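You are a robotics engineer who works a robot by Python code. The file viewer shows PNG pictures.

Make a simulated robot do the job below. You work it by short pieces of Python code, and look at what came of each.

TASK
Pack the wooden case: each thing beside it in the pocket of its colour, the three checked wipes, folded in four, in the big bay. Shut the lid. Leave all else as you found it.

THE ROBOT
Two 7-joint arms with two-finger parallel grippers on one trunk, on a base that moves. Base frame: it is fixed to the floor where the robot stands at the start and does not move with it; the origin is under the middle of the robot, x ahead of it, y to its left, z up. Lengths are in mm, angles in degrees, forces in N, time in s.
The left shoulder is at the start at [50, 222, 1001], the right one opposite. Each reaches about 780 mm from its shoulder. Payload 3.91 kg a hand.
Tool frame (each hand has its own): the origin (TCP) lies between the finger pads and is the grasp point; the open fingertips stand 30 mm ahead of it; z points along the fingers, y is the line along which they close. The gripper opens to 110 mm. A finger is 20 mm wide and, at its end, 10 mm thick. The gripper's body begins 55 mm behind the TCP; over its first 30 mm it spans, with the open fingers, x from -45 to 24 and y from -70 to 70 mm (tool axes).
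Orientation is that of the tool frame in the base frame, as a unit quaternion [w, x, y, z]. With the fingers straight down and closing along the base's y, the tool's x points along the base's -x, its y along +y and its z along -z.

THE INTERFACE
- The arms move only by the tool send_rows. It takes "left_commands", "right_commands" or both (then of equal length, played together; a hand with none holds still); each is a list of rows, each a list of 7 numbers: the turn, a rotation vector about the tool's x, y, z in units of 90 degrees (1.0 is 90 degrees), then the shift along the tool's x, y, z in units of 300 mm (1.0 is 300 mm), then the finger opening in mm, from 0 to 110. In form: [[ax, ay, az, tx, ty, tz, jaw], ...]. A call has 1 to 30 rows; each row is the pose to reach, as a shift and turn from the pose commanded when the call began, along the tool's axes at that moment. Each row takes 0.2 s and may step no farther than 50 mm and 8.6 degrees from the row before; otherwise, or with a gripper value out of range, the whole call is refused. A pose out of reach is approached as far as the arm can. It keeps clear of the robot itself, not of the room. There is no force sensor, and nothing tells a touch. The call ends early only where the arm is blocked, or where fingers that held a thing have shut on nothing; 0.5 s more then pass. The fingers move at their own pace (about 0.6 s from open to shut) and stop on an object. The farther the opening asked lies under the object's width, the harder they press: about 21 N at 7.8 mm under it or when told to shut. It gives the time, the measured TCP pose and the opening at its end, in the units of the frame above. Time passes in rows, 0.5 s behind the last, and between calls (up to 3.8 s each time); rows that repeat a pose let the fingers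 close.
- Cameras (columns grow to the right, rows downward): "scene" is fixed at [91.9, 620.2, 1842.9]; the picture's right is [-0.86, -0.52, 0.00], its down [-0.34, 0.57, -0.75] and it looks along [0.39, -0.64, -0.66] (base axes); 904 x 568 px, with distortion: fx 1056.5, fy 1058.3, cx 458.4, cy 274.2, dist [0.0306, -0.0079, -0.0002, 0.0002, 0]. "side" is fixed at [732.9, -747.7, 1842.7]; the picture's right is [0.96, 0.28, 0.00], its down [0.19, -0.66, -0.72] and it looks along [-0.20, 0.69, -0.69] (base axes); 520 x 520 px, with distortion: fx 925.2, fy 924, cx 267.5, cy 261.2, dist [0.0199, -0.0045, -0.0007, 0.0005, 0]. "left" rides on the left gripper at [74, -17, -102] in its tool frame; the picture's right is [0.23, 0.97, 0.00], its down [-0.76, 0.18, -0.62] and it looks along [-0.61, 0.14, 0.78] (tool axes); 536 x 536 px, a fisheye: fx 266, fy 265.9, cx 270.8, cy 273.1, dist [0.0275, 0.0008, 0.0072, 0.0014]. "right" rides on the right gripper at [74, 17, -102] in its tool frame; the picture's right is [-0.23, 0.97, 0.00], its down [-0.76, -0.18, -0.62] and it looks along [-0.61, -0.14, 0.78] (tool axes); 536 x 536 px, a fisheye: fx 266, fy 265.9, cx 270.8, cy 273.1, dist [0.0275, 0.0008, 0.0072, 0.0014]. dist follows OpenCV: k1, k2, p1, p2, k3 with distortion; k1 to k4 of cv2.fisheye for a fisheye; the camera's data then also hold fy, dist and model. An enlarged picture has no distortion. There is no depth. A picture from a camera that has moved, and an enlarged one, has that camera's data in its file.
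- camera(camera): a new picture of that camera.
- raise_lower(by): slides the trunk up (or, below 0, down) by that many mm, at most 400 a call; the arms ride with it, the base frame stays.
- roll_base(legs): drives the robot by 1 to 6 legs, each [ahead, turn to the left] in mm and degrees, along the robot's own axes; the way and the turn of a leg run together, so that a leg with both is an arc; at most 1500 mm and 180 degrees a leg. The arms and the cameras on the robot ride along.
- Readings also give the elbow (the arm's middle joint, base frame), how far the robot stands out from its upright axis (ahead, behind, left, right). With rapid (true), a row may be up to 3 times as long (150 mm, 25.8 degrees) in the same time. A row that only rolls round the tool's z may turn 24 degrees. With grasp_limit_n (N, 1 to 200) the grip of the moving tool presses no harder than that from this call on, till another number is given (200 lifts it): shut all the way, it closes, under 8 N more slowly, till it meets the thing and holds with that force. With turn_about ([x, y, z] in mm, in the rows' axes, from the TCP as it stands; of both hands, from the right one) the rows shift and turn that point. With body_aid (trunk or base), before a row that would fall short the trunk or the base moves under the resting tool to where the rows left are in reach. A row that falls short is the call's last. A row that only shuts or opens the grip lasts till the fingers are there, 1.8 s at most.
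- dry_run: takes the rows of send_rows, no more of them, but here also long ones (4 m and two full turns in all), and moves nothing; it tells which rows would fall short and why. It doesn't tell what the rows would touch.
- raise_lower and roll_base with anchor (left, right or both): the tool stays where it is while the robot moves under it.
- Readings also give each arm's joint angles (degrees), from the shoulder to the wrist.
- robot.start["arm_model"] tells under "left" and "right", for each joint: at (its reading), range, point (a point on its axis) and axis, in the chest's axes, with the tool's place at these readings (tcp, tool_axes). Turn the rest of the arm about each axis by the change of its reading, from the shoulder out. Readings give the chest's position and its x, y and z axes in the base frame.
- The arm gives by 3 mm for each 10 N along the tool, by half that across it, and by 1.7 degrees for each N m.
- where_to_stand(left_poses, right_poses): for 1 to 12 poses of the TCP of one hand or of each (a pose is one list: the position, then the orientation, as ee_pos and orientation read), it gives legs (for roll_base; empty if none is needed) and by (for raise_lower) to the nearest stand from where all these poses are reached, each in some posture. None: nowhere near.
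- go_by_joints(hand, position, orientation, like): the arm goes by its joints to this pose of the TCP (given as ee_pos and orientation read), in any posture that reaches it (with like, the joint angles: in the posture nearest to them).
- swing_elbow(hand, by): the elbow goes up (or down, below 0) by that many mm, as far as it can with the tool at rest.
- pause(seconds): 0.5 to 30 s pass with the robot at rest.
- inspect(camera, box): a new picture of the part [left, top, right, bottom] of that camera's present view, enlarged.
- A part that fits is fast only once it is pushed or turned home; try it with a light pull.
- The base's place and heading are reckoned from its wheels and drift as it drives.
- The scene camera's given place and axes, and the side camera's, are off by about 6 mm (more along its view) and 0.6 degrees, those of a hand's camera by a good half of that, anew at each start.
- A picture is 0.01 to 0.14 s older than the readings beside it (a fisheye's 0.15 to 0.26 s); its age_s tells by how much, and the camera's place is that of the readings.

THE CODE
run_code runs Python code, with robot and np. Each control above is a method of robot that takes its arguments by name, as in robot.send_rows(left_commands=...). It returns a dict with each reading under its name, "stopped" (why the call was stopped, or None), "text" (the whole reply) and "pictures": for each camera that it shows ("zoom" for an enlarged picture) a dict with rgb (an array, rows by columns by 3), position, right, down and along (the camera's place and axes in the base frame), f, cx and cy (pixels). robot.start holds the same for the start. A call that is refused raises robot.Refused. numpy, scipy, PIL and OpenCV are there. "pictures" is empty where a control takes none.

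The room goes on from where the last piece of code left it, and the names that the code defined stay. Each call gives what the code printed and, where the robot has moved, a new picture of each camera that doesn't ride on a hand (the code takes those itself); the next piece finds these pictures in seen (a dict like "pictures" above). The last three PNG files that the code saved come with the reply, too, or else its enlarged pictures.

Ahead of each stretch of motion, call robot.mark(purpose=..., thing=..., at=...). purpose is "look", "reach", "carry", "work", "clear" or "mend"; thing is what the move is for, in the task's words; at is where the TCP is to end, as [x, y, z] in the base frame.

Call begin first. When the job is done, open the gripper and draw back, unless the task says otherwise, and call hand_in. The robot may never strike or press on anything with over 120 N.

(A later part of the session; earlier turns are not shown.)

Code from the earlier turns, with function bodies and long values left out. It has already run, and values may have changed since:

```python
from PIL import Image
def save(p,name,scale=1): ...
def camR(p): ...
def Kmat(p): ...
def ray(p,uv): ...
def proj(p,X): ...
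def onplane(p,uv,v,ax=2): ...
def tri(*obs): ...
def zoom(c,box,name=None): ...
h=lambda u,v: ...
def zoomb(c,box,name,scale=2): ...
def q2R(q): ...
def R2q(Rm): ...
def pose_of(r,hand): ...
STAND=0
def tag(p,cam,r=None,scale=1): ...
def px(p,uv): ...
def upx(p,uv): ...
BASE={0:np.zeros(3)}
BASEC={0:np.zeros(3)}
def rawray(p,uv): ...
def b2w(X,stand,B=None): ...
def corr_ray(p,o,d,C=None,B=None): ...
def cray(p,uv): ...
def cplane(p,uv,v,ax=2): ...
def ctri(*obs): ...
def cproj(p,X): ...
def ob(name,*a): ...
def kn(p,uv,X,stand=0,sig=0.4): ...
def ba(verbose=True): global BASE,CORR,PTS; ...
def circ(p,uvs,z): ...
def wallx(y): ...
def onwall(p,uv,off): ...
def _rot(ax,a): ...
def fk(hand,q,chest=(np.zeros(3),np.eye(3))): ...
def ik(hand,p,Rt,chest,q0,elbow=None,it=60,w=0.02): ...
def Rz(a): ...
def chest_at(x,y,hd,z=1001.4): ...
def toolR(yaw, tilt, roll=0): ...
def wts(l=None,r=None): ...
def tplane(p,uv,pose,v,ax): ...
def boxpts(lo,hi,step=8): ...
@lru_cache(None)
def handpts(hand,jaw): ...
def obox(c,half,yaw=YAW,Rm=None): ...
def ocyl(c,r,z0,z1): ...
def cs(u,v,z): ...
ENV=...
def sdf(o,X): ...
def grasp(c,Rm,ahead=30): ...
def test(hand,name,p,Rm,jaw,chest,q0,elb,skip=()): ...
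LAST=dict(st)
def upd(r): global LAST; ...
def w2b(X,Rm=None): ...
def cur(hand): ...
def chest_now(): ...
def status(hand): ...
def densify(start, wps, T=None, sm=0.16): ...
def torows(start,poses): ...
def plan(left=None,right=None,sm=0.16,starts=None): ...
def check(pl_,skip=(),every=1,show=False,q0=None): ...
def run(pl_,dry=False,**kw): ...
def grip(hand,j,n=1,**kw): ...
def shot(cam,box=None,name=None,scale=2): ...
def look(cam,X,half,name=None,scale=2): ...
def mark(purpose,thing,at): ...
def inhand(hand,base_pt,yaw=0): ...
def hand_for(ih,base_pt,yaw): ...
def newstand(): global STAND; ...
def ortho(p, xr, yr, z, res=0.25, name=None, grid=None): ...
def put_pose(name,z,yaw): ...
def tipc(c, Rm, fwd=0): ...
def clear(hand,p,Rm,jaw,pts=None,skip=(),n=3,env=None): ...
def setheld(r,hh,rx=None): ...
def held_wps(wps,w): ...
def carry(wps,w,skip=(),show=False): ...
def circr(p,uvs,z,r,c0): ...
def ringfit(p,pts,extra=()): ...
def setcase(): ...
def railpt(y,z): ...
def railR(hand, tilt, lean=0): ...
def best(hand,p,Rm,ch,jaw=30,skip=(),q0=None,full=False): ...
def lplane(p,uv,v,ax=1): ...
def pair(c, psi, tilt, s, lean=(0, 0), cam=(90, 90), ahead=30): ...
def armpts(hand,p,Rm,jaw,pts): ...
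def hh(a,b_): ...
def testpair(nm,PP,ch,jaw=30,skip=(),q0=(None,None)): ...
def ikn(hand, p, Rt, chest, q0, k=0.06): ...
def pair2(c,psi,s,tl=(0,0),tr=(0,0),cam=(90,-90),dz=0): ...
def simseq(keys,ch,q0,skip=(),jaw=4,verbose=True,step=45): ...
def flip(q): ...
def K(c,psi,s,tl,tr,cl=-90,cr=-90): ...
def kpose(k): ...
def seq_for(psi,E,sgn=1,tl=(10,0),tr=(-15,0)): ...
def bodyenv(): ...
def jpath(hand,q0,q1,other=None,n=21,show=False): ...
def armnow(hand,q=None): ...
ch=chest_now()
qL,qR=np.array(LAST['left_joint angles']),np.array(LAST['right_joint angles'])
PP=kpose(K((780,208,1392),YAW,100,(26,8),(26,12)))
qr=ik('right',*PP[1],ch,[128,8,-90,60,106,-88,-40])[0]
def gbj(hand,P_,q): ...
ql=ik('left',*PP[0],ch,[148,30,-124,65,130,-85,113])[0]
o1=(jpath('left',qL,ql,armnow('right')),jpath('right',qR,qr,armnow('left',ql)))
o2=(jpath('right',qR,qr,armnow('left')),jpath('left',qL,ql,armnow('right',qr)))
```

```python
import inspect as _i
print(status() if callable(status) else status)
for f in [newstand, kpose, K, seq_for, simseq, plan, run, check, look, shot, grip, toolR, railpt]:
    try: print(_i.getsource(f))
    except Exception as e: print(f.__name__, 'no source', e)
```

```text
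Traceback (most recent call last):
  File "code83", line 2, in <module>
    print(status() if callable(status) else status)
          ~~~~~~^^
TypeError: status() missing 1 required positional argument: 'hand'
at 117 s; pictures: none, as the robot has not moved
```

```python
import inspect as _i
for h in ['left','right']: print(status(h))
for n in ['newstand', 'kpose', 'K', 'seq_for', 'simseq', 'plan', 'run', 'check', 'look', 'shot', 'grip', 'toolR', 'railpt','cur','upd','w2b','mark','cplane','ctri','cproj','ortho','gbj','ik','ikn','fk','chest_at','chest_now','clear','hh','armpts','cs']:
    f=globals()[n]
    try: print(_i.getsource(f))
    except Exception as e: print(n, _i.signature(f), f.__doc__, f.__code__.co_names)
```

```text
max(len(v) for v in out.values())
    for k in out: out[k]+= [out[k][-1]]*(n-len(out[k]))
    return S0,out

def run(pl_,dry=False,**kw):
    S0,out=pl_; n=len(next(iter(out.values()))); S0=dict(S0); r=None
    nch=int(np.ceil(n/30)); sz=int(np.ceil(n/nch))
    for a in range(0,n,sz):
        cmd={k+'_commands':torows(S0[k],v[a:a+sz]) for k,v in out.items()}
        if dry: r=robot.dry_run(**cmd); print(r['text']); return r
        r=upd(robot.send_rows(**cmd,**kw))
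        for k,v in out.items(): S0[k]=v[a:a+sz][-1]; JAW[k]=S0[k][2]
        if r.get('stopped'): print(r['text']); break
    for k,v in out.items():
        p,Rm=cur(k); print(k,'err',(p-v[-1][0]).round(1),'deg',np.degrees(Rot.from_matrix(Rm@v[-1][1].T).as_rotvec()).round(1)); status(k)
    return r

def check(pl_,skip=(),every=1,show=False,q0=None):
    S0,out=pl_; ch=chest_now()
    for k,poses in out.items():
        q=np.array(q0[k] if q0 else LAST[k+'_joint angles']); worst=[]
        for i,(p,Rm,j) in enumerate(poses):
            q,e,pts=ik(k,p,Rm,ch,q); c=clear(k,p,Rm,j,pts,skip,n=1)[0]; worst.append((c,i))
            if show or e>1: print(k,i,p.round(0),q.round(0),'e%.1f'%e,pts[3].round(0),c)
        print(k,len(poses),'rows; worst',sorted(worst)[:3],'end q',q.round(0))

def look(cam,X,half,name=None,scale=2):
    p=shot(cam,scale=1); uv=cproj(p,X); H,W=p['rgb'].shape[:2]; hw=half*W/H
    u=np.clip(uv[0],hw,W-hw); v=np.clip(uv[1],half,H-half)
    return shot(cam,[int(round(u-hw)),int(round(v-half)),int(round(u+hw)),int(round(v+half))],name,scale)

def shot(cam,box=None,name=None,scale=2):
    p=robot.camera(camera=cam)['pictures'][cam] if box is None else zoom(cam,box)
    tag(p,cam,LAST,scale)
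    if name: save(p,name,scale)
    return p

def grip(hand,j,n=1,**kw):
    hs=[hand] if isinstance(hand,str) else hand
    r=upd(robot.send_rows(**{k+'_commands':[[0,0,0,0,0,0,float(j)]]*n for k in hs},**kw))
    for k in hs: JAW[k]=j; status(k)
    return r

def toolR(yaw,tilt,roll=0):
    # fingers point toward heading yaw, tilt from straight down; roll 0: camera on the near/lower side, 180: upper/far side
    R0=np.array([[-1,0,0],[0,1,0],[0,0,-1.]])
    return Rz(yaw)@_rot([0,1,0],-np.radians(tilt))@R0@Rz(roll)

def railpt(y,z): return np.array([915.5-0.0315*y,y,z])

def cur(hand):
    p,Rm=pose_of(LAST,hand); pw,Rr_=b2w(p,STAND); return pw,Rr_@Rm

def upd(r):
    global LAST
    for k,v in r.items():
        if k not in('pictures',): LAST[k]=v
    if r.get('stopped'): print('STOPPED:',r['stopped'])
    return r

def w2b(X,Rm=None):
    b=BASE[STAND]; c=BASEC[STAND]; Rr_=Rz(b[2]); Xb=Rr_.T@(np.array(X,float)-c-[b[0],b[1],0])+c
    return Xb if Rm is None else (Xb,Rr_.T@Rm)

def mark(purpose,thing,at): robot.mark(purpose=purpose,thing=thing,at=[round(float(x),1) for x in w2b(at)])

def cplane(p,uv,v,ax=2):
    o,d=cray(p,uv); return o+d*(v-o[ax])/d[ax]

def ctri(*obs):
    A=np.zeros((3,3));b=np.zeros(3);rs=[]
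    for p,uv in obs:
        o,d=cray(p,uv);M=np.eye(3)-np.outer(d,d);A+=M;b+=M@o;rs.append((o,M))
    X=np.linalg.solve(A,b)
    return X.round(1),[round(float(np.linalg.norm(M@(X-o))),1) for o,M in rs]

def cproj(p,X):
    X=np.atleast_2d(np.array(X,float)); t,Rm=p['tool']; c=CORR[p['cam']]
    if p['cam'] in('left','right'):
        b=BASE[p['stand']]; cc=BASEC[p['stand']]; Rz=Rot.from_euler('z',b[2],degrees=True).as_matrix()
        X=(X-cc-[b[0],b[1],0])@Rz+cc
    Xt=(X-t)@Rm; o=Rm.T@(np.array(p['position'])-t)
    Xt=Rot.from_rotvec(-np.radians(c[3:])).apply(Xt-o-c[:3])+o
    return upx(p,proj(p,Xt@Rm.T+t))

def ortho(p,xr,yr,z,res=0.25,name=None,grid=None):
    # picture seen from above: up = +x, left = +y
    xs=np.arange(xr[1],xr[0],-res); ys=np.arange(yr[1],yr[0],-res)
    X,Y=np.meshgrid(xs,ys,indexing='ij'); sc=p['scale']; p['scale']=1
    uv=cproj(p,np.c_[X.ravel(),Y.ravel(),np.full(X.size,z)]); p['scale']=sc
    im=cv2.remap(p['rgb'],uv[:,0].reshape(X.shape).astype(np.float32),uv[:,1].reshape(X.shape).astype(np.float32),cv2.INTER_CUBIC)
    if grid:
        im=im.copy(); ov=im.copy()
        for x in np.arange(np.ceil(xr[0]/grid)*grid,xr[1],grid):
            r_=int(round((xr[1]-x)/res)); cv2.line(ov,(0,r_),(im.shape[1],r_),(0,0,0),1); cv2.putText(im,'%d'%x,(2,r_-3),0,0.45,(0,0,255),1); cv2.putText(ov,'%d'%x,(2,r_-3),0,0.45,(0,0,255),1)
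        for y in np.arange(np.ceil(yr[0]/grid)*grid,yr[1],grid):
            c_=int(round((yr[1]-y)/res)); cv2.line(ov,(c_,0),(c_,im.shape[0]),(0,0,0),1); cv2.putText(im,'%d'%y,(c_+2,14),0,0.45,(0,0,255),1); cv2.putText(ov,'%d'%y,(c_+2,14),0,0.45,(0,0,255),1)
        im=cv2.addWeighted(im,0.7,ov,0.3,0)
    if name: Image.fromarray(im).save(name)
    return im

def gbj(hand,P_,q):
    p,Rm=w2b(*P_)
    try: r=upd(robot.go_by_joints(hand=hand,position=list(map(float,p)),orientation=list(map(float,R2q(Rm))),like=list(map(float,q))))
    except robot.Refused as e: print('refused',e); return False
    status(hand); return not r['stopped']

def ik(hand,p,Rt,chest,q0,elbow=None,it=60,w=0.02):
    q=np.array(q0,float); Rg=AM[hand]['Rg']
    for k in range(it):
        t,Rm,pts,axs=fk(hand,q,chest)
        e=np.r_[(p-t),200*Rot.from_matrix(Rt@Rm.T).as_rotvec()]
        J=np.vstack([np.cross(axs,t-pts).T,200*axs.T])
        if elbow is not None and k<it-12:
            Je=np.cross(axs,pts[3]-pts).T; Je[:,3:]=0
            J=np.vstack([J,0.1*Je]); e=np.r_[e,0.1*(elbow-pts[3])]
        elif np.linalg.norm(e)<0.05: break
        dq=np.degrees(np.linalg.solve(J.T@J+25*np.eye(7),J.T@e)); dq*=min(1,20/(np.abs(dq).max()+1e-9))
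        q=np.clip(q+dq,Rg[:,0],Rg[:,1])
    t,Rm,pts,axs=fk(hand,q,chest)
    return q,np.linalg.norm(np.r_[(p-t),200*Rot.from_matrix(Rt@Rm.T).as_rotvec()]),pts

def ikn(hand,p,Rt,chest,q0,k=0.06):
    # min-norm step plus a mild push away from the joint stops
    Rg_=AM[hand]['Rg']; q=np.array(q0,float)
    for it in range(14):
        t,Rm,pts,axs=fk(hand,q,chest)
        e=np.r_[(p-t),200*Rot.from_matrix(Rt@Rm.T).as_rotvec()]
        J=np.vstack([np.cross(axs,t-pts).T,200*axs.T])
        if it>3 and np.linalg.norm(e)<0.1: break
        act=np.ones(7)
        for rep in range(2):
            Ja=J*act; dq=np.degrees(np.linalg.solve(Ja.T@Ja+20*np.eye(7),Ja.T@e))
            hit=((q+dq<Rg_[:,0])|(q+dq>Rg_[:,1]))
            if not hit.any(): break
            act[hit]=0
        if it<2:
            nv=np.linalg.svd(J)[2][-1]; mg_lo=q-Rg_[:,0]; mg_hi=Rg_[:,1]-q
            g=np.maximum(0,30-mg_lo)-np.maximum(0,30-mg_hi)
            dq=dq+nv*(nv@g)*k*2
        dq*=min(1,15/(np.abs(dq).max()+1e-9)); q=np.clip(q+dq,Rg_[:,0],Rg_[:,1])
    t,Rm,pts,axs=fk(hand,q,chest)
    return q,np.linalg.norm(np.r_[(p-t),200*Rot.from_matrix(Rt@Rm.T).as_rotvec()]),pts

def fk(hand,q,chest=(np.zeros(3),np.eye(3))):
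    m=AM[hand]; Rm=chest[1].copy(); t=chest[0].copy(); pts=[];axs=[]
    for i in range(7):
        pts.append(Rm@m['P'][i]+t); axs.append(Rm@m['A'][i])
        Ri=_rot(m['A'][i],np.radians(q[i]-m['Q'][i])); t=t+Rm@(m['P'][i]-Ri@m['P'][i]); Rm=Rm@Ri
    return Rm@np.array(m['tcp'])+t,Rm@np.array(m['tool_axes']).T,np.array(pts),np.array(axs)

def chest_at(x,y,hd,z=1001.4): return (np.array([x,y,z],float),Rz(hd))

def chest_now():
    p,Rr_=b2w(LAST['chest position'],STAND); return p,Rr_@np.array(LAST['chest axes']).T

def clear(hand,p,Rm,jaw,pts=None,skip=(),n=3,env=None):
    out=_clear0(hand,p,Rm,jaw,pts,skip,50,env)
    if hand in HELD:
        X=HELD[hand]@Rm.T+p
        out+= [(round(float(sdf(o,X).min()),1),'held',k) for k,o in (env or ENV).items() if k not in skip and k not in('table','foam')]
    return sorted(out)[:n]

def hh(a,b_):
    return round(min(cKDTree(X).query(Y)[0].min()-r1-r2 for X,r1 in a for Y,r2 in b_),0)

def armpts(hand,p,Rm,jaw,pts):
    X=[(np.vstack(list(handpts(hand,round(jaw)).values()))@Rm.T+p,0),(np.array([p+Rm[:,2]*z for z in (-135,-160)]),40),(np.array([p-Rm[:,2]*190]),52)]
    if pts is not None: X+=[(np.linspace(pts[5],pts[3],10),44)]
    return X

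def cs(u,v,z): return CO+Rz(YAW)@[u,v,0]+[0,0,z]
at 117 s; pictures: none, as the robot has not moved
```

```python
for h in ['left','right']: status(h)
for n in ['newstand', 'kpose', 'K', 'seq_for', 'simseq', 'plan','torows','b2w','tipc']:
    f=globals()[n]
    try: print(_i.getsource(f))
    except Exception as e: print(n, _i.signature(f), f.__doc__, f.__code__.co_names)
print(BASE,BASEC,STAND); print(list(ENV.keys())); print({k:v for k,v in LAST.items() if k!='text'})
```

```text
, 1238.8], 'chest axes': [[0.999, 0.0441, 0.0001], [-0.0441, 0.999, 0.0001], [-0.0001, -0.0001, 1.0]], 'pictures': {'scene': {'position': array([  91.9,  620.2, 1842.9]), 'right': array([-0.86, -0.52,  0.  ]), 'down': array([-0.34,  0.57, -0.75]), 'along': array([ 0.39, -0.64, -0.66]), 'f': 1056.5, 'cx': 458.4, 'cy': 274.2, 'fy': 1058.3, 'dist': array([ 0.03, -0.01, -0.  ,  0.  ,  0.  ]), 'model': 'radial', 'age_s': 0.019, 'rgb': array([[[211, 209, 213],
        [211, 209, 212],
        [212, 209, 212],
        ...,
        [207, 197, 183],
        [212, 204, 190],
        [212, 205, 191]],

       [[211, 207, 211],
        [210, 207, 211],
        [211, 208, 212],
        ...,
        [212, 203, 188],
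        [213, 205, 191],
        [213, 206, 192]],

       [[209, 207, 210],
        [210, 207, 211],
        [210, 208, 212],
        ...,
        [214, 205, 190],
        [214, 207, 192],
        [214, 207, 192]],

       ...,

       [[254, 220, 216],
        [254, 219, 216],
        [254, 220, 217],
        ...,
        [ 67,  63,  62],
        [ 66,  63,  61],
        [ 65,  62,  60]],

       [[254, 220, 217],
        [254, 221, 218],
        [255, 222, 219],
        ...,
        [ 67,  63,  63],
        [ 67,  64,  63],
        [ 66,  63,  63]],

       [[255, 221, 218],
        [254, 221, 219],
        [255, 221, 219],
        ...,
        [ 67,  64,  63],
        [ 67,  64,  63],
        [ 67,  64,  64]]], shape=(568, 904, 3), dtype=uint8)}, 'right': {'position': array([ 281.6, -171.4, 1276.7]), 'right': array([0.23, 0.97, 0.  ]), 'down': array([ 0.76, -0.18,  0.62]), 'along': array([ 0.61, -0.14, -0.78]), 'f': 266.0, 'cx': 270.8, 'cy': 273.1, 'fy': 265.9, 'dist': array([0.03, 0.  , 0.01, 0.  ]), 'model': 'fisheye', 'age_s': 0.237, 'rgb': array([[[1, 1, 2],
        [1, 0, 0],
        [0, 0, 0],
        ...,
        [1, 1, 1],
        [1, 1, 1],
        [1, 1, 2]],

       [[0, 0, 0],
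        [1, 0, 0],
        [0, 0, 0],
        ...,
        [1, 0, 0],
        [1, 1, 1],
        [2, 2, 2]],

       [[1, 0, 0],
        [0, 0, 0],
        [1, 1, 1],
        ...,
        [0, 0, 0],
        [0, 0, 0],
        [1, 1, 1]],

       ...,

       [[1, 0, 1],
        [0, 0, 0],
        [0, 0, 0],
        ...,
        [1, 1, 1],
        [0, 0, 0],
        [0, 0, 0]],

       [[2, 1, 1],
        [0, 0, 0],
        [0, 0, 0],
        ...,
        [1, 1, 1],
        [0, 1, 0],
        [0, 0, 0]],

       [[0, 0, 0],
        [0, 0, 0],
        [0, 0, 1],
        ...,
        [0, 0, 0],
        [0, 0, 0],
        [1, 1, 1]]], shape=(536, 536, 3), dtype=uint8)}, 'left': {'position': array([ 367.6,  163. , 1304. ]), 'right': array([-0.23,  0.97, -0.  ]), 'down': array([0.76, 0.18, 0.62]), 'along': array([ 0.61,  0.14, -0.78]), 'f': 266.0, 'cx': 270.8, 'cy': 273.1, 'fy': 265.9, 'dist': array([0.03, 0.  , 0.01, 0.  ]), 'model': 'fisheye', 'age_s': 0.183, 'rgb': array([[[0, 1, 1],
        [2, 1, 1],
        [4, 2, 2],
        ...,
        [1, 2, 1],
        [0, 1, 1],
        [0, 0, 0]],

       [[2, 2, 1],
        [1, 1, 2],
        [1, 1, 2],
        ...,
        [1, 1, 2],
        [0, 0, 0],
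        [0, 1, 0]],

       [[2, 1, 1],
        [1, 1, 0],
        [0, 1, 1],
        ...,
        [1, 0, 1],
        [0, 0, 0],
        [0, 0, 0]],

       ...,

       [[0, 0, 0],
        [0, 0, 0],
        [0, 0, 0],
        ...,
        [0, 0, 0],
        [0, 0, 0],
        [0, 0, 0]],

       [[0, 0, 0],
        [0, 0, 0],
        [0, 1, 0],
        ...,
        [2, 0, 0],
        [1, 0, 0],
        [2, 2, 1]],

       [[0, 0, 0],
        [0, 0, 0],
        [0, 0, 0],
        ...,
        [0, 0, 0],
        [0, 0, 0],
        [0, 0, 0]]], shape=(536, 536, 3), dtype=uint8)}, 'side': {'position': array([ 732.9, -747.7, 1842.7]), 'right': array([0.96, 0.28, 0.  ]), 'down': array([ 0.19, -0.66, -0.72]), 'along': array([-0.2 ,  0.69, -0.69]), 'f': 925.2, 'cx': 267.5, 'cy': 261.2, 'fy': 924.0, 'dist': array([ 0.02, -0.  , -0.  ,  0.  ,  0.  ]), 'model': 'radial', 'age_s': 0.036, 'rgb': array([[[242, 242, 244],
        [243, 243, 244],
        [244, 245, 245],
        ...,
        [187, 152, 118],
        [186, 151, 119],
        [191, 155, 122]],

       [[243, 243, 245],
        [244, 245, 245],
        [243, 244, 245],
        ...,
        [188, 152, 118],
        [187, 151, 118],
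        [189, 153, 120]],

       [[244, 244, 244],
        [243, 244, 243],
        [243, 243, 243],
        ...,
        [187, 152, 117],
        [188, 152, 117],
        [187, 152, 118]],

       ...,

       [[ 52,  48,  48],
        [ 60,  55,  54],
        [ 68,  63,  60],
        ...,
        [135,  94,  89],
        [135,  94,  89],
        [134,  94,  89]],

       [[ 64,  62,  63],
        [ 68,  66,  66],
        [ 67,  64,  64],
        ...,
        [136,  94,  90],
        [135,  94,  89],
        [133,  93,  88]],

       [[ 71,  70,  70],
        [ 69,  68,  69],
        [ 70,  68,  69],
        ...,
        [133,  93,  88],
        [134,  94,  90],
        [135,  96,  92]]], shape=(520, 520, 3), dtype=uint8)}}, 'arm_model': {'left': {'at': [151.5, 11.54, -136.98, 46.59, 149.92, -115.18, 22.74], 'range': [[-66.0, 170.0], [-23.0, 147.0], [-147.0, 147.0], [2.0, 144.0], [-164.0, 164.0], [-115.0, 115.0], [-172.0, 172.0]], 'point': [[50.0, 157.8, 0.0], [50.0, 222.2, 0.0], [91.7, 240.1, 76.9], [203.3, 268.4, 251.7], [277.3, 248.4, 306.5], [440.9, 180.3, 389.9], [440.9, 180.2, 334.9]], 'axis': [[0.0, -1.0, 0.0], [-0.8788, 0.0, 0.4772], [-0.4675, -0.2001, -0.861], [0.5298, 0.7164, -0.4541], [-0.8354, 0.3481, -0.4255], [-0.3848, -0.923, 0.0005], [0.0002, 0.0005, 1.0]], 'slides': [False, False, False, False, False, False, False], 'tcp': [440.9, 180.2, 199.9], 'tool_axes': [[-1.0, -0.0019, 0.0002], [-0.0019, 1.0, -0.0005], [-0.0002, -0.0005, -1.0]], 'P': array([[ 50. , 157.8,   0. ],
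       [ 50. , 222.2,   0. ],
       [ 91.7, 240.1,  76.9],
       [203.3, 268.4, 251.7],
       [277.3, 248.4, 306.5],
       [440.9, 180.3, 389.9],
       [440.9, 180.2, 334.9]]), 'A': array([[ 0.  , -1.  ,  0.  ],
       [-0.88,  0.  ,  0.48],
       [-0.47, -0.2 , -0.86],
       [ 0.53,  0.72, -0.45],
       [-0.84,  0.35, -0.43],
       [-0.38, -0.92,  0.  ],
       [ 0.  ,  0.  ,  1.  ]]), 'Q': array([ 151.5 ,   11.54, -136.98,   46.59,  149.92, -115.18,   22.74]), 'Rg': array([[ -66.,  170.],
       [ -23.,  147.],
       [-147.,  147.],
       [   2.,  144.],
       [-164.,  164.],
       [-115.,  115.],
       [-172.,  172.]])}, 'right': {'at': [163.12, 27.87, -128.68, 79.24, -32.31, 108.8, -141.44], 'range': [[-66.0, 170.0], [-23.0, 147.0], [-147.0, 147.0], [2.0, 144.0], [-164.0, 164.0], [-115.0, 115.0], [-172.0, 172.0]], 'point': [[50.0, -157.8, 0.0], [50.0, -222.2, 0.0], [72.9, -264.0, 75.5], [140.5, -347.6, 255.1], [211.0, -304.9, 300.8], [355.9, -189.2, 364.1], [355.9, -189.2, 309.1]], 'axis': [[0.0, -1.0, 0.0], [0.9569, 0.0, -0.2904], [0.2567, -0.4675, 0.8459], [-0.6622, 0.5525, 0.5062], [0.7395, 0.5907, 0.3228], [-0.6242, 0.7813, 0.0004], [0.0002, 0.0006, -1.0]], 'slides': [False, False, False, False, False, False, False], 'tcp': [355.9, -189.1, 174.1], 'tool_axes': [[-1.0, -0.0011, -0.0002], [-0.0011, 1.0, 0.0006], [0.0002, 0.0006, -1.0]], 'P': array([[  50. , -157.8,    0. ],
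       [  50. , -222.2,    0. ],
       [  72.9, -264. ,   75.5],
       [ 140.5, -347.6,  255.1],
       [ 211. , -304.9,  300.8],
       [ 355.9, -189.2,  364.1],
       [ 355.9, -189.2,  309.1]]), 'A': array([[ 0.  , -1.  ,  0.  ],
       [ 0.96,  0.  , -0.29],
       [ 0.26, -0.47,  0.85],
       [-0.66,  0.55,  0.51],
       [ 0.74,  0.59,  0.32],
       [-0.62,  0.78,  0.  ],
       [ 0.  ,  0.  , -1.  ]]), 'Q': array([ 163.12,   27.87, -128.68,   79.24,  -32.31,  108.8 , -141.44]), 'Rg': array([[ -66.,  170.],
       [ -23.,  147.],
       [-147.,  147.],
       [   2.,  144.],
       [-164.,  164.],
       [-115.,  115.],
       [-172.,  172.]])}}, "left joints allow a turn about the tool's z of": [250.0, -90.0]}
at 117 s; pictures: none, as the robot has not moved
```

```python
for h in ['left','right']: status(h)
print(BASE,BASEC,STAND); print(list(ENV.keys())); print([k for k in LAST])
```

```text
left p [ 763.7  311.7 1419. ] tip [ 776.9  308.  1392.3] z [ 0.44 -0.13 -0.89] y [-0.9  -0.03 -0.44] grip 45.5 q [146.8, 33.0, -117.7, 64.6, 124.3, -89.1, 115.8] elb [444.0, 439.0, 1451.0] chest [261.2, 61.0, 1238.8] t 116.5
right p [ 770.   101.9 1417.9] tip [ 782.8  108.5 1391.5] z [ 0.42  0.22 -0.88] y [-0.9  -0.03 -0.44] grip 110.0 q [132.3, 1.2, -89.7, 47.0, 109.6, -92.7, -42.0] elb [541.0, -135.0, 1439.0] chest [261.2, 61.0, 1238.8] t 116.5
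{0: array([0., 0., 0.]), 1: array([-0.41,  0.47, -0.53]), 2: array([-0.46,  0.22, -0.53])} {0: array([0., 0., 0.]), 1: array([234.6,  67.2,   0. ]), 2: array([261.4,  61. ,   0. ])} 2
['table', 'table2', 'wall', 'cF', 'cB', 'cL', 'cR', 'foam', 'div', 'cfloor', 'lidP', 'lidL', 'lidR', 'lidT', 'lidB', 'latch', 'railU', 'railL', 'brk1', 'brk2', 'brk3', 'brk4', 'teal', 'greyw', 'orange', 'black', 'grey', 'blue', 'yellow', 'brown', 'red', 'green']
['stopped', 'text', 'time', 'left_ee_pos', 'left_orientation', 'left_grip_width', 'left_joint angles', 'left_elbow', 'right_ee_pos', 'right_orientation', 'right_grip_width', 'right_joint angles', 'right_elbow', 'trunk travel left (down, up)', 'robot x, y, heading', 'stands out', 'chest position', 'chest axes', 'pictures', 'arm_model', "left joints allow a turn about the tool's z of"]
at 117 s; pictures: none, as the robot has not moved
```

```python
A0=shot('left',name='a0.png'); A1=shot('right',name='a1.png'); A2=shot('side',name='a2.png')
print(LAST['robot x, y, heading'],LAST['stands out'],LAST['trunk travel left (down, up)'])
```

```text
[261.7, 62.4, 2.4] [580.0, 290.0, 440.0, 290.0] [-481.0, 2.0]
at 117 s; pictures: a0.png, a1.png, a2.png
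```

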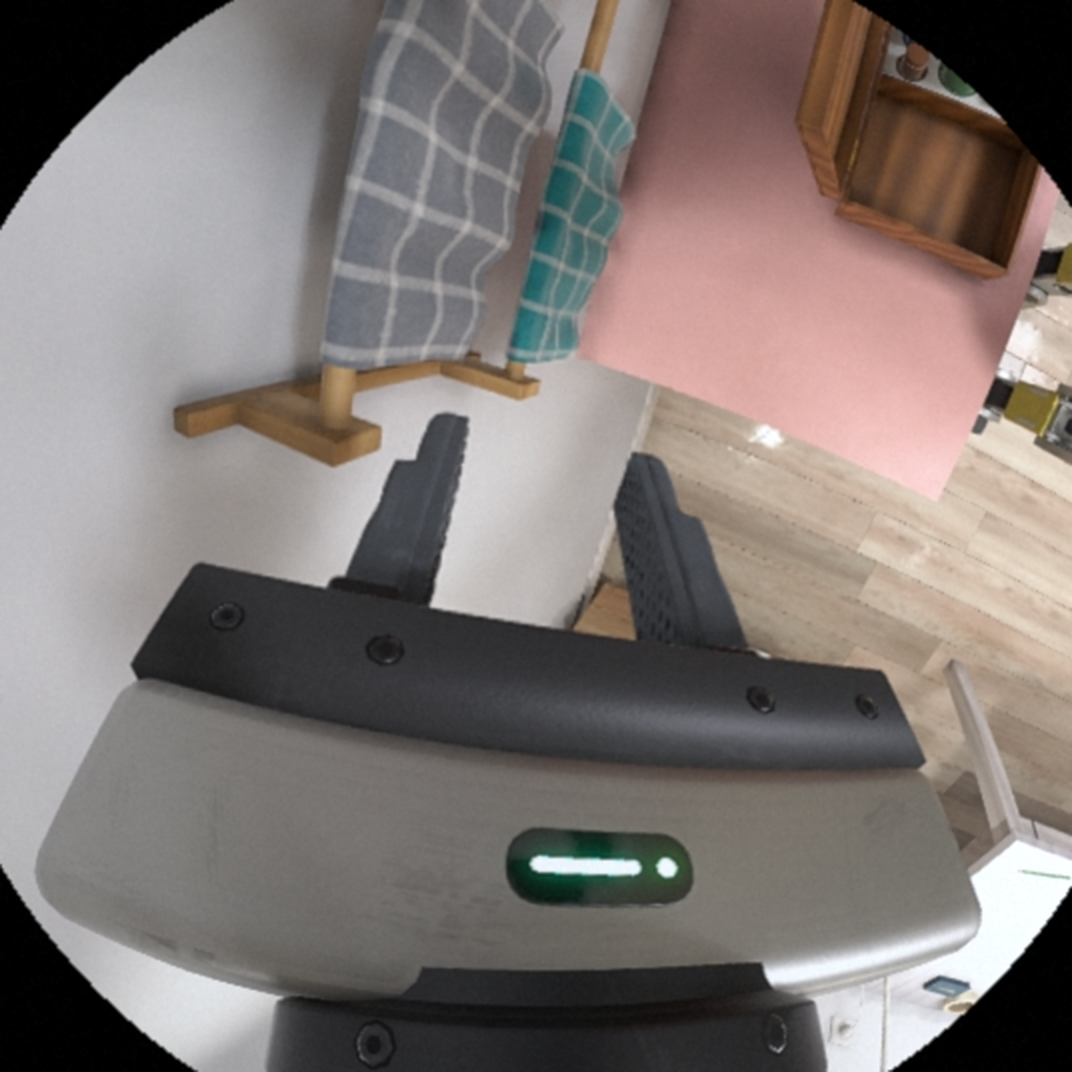

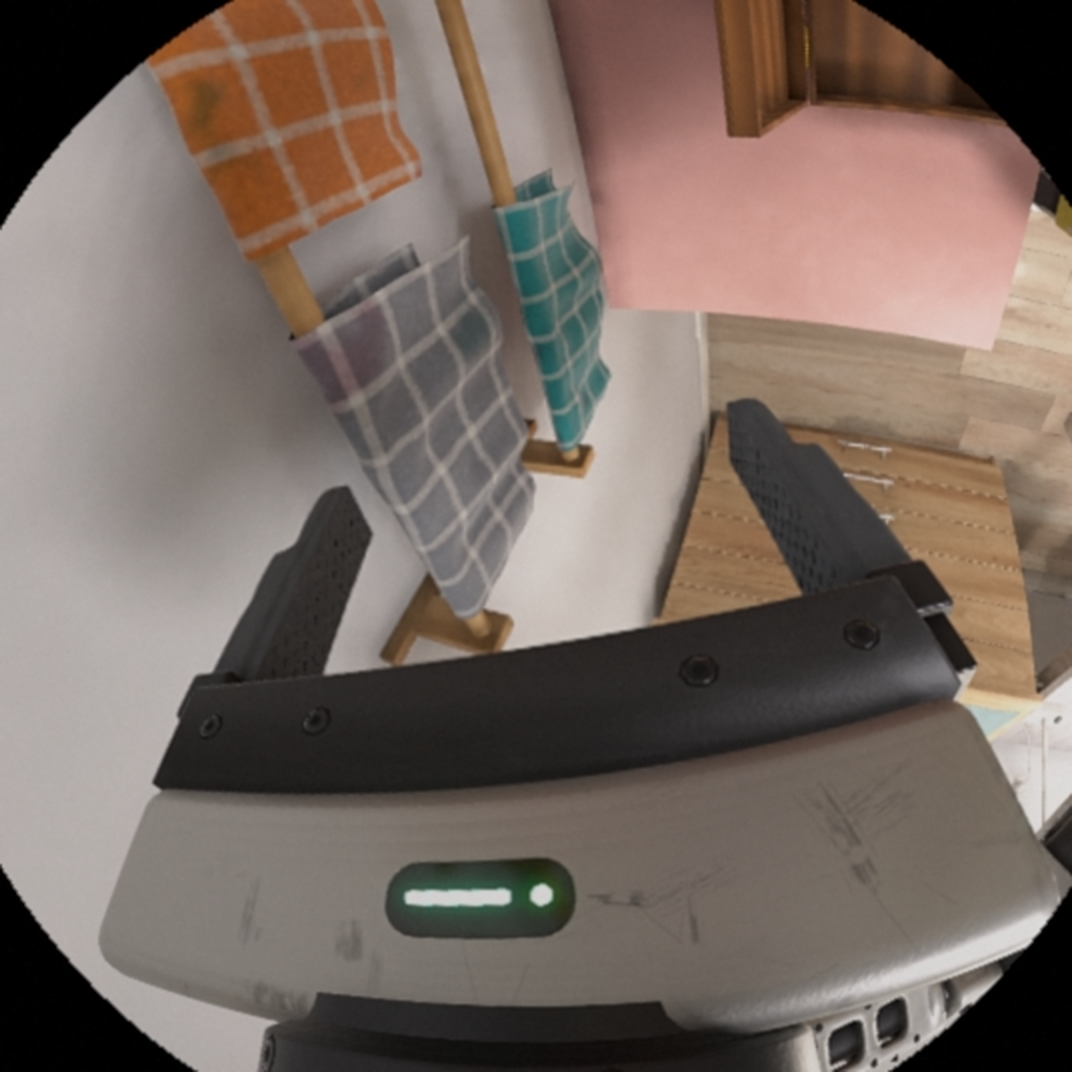

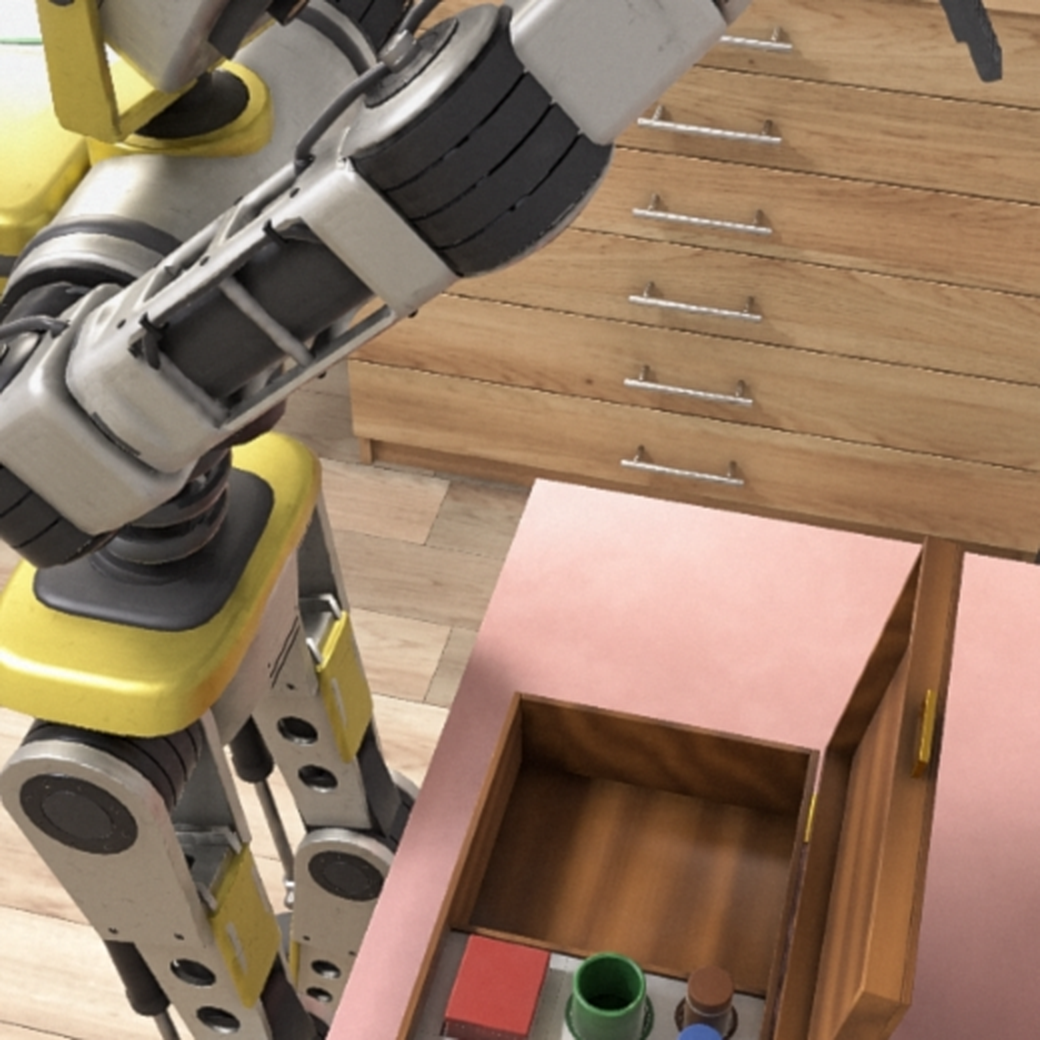

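```python
mark('reach','grey checked wipe',(862,311,1419))
r=upd(robot.roll_base(legs=[[85,0]])); print(r['text'][:600]); newstand()
for h in ['left','right']: status(h)
B0=shot('left',name='a0.png'); B1=shot('right',name='a1.png')
```

```text
STOPPED: stopped in leg 1: the robot was blocked (the scanner: something stands in the base's way); the commanded pose is now the measured one
time: 119.0
left_ee_pos: [769.5, 316.7, 1418.9]
left_orientation: [-0.115, 0.69, -0.685, 0.205]
left_grip_width: 45.5
left_joint angles: [146.8, 33.0, -117.7, 64.6, 124.3, -89.1, 115.8]
left_elbow: [452.0, 439.0, 1451.0]
right_ee_pos: [778.0, 106.6, 1418.2]
right_orientation: [-0.232, 0.716, -0.653, 0.084]
right_grip_width: 110.0
right_joint angles: [132.3, 1.2, -89.7, 47.0, 109.5, -92.7, -42.0]
right_elbow: [548.0, -135.0, 1439.0]
trunk travel left (down, up): [-481.0, 2.0]
robot x, y, heading: [264.2, 61.0, 2.3]
stands out: [580.0, 290.0, 440.0, 290.0]
chest position: [268.9, 61.4, 1238.8]
c
left p [ 771.4  312.2 1418.9] tip [ 784.6  308.4 1392.2] z [ 0.44 -0.13 -0.89] y [-0.9  -0.03 -0.44] grip 45.5 q [146.8, 33.0, -117.7, 64.6, 124.3, -89.1, 115.8] elb [452.0, 439.0, 1451.0] chest [268.9, 61.4, 1238.8] t 119.0
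right p [ 777.9  102.  1418.2] tip [ 790.7  108.6 1391.9] z [ 0.42  0.22 -0.88] y [-0.9  -0.03 -0.44] grip 110.0 q [132.3, 1.2, -89.7, 47.0, 109.5, -92.7, -42.0] elb [548.0, -135.0, 1439.0] chest [268.9, 61.4, 1238.8] t 119.0
at 119 s; pictures: scene, side, a0.png, a1.png
```

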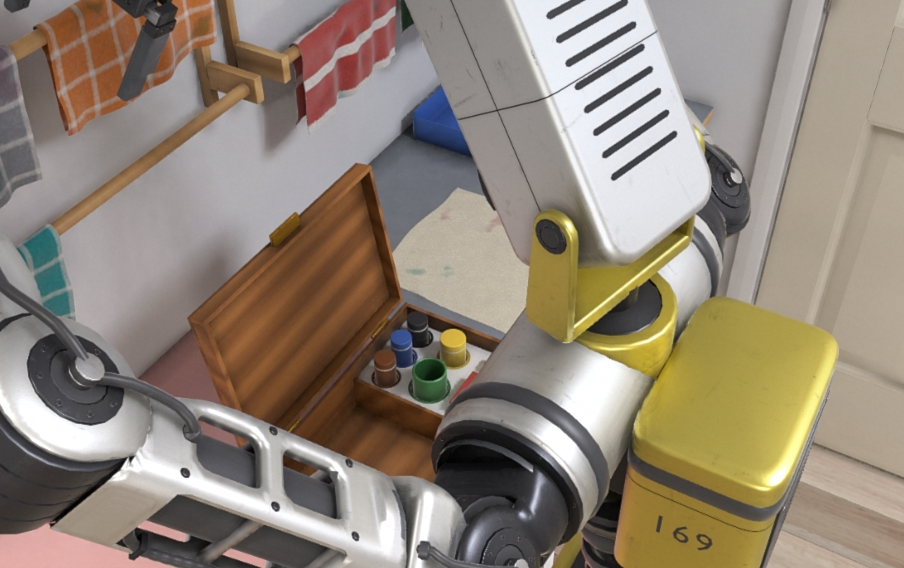

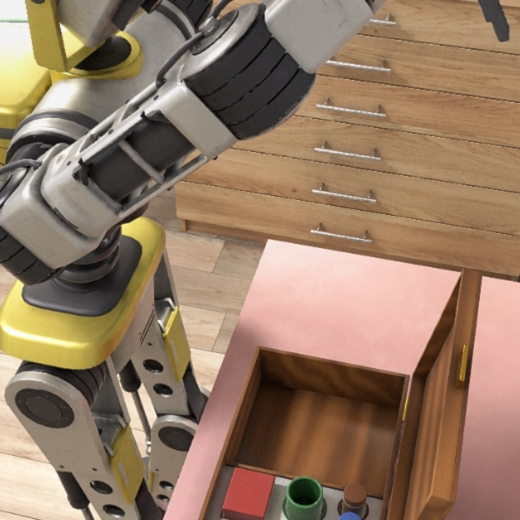

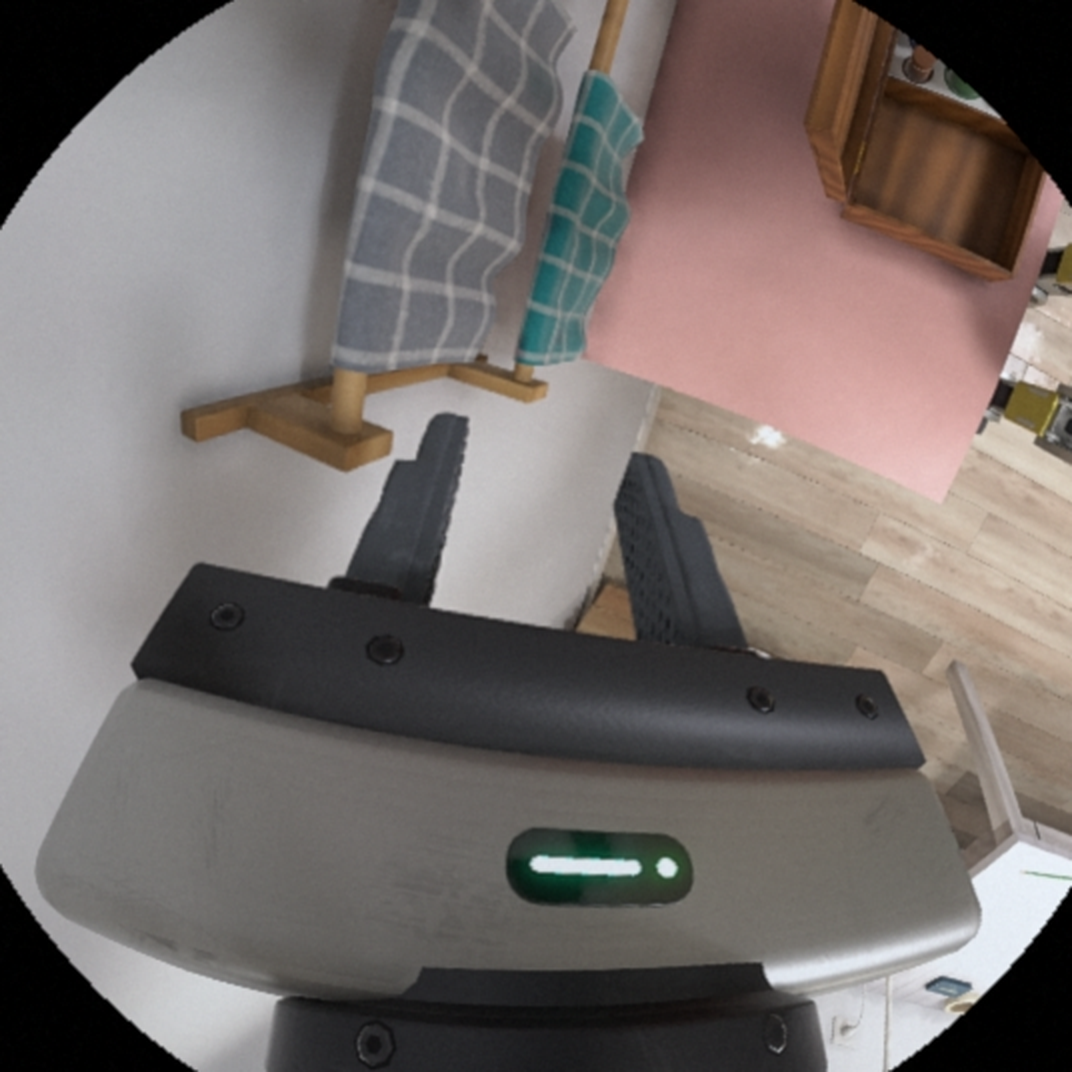

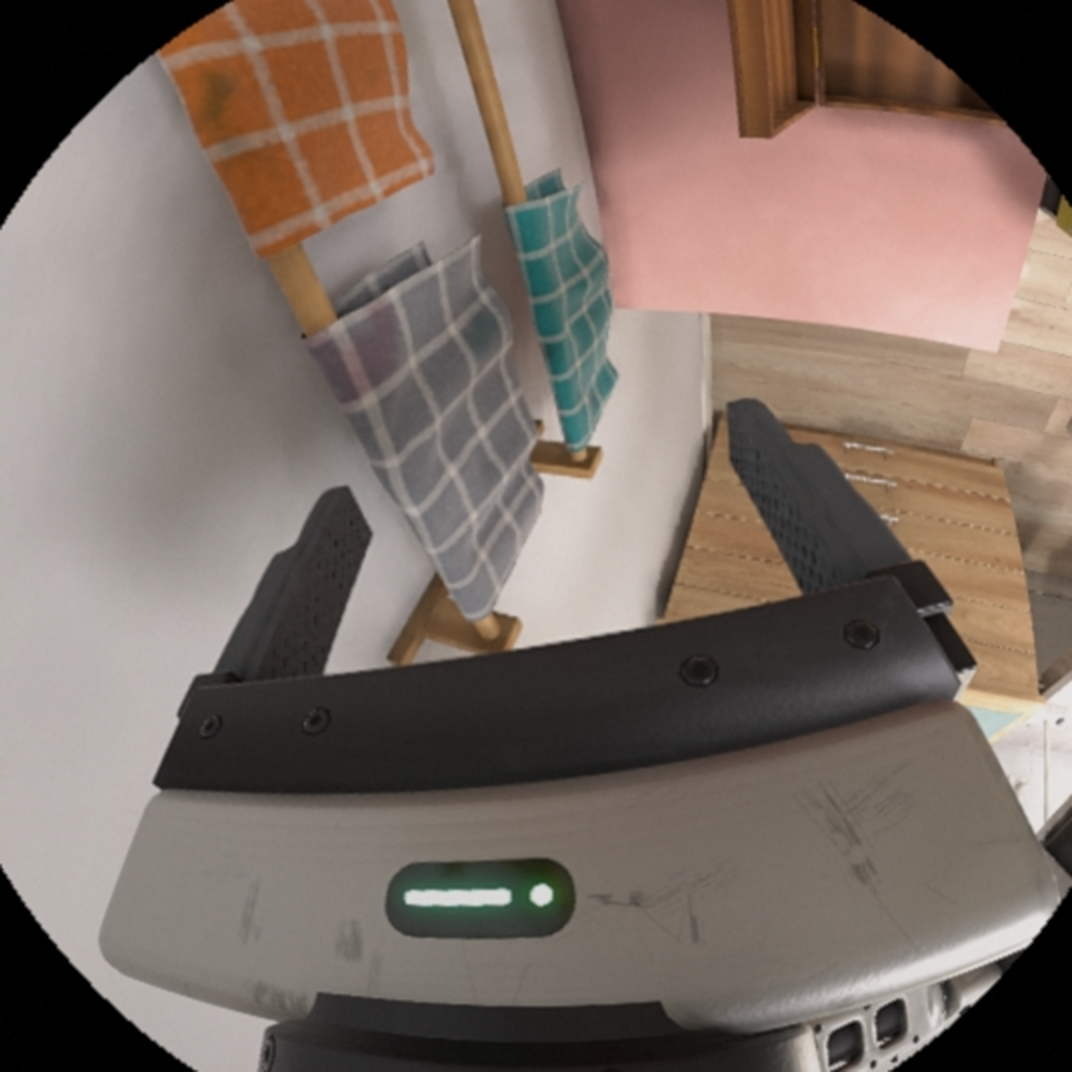

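```python
print(r['text'])
P0=robot.start['pictures']
Image.fromarray(P0['scene']['rgb']).resize((1808,1136),Image.BICUBIC).save('s0.png')
Image.fromarray(P0['left']['rgb']).resize((1072,1072),Image.BICUBIC).save('s1.png')
Image.fromarray(P0['side']['rgb']).resize((1040,1040),Image.BICUBIC).save('s2.png')
print(robot.start['text'][:1500])
```

```text
time: 119.0
left_ee_pos: [769.5, 316.7, 1418.9]
left_orientation: [-0.115, 0.69, -0.685, 0.205]
left_grip_width: 45.5
left_joint angles: [146.8, 33.0, -117.7, 64.6, 124.3, -89.1, 115.8]
left_elbow: [452.0, 439.0, 1451.0]
right_ee_pos: [778.0, 106.6, 1418.2]
right_orientation: [-0.232, 0.716, -0.653, 0.084]
right_grip_width: 110.0
right_joint angles: [132.3, 1.2, -89.7, 47.0, 109.5, -92.7, -42.0]
right_elbow: [548.0, -135.0, 1439.0]
trunk travel left (down, up): [-481.0, 2.0]
robot x, y, heading: [264.2, 61.0, 2.3]
stands out: [580.0, 290.0, 440.0, 290.0]
chest position: [268.9, 61.4, 1238.8]
chest axes: [[0.999, 0.0442, 0.0], [-0.0442, 0.999, 0.0], [0.0, 0.0, 1.0]]
stopped in leg 1: the robot was blocked (the scanner: something stands in the base's way); the commanded pose is now the measured one
time: 0.0
left_ee_pos: [440.9, 180.1, 1201.3]
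left_orientation: [0.0, -0.001, 1.0, 0.0]
left_grip_width: 110.0
left_joint angles: [151.5, 11.5, -137.0, 46.6, 149.9, -115.2, 22.7]
left_elbow: [203.0, 268.0, 1253.0]
right_ee_pos: [355.9, -189.1, 1175.5]
right_orientation: [0.0, -0.001, 1.0, 0.0]
right_grip_width: 110.0
right_joint angles: [163.1, 27.9, -128.7, 79.2, -32.3, 108.8, -141.4]
right_elbow: [140.0, -348.0, 1257.0]
trunk travel left (down, up): [-243.0, 239.0]
robot x, y, heading: [-1.9, 3.5, 0.0]
stands out: [490.0, 290.0, 340.0, 420.0]
chest position: [-0.0, -0.0, 1001.4]
chest axes: [[1.0, 0.0, 0.0], [0.0, 1.0, 0.0], [0.0, 0.0, 1.0]]
at 119 s; pictures: s0.png, s1.png, s2.png
```

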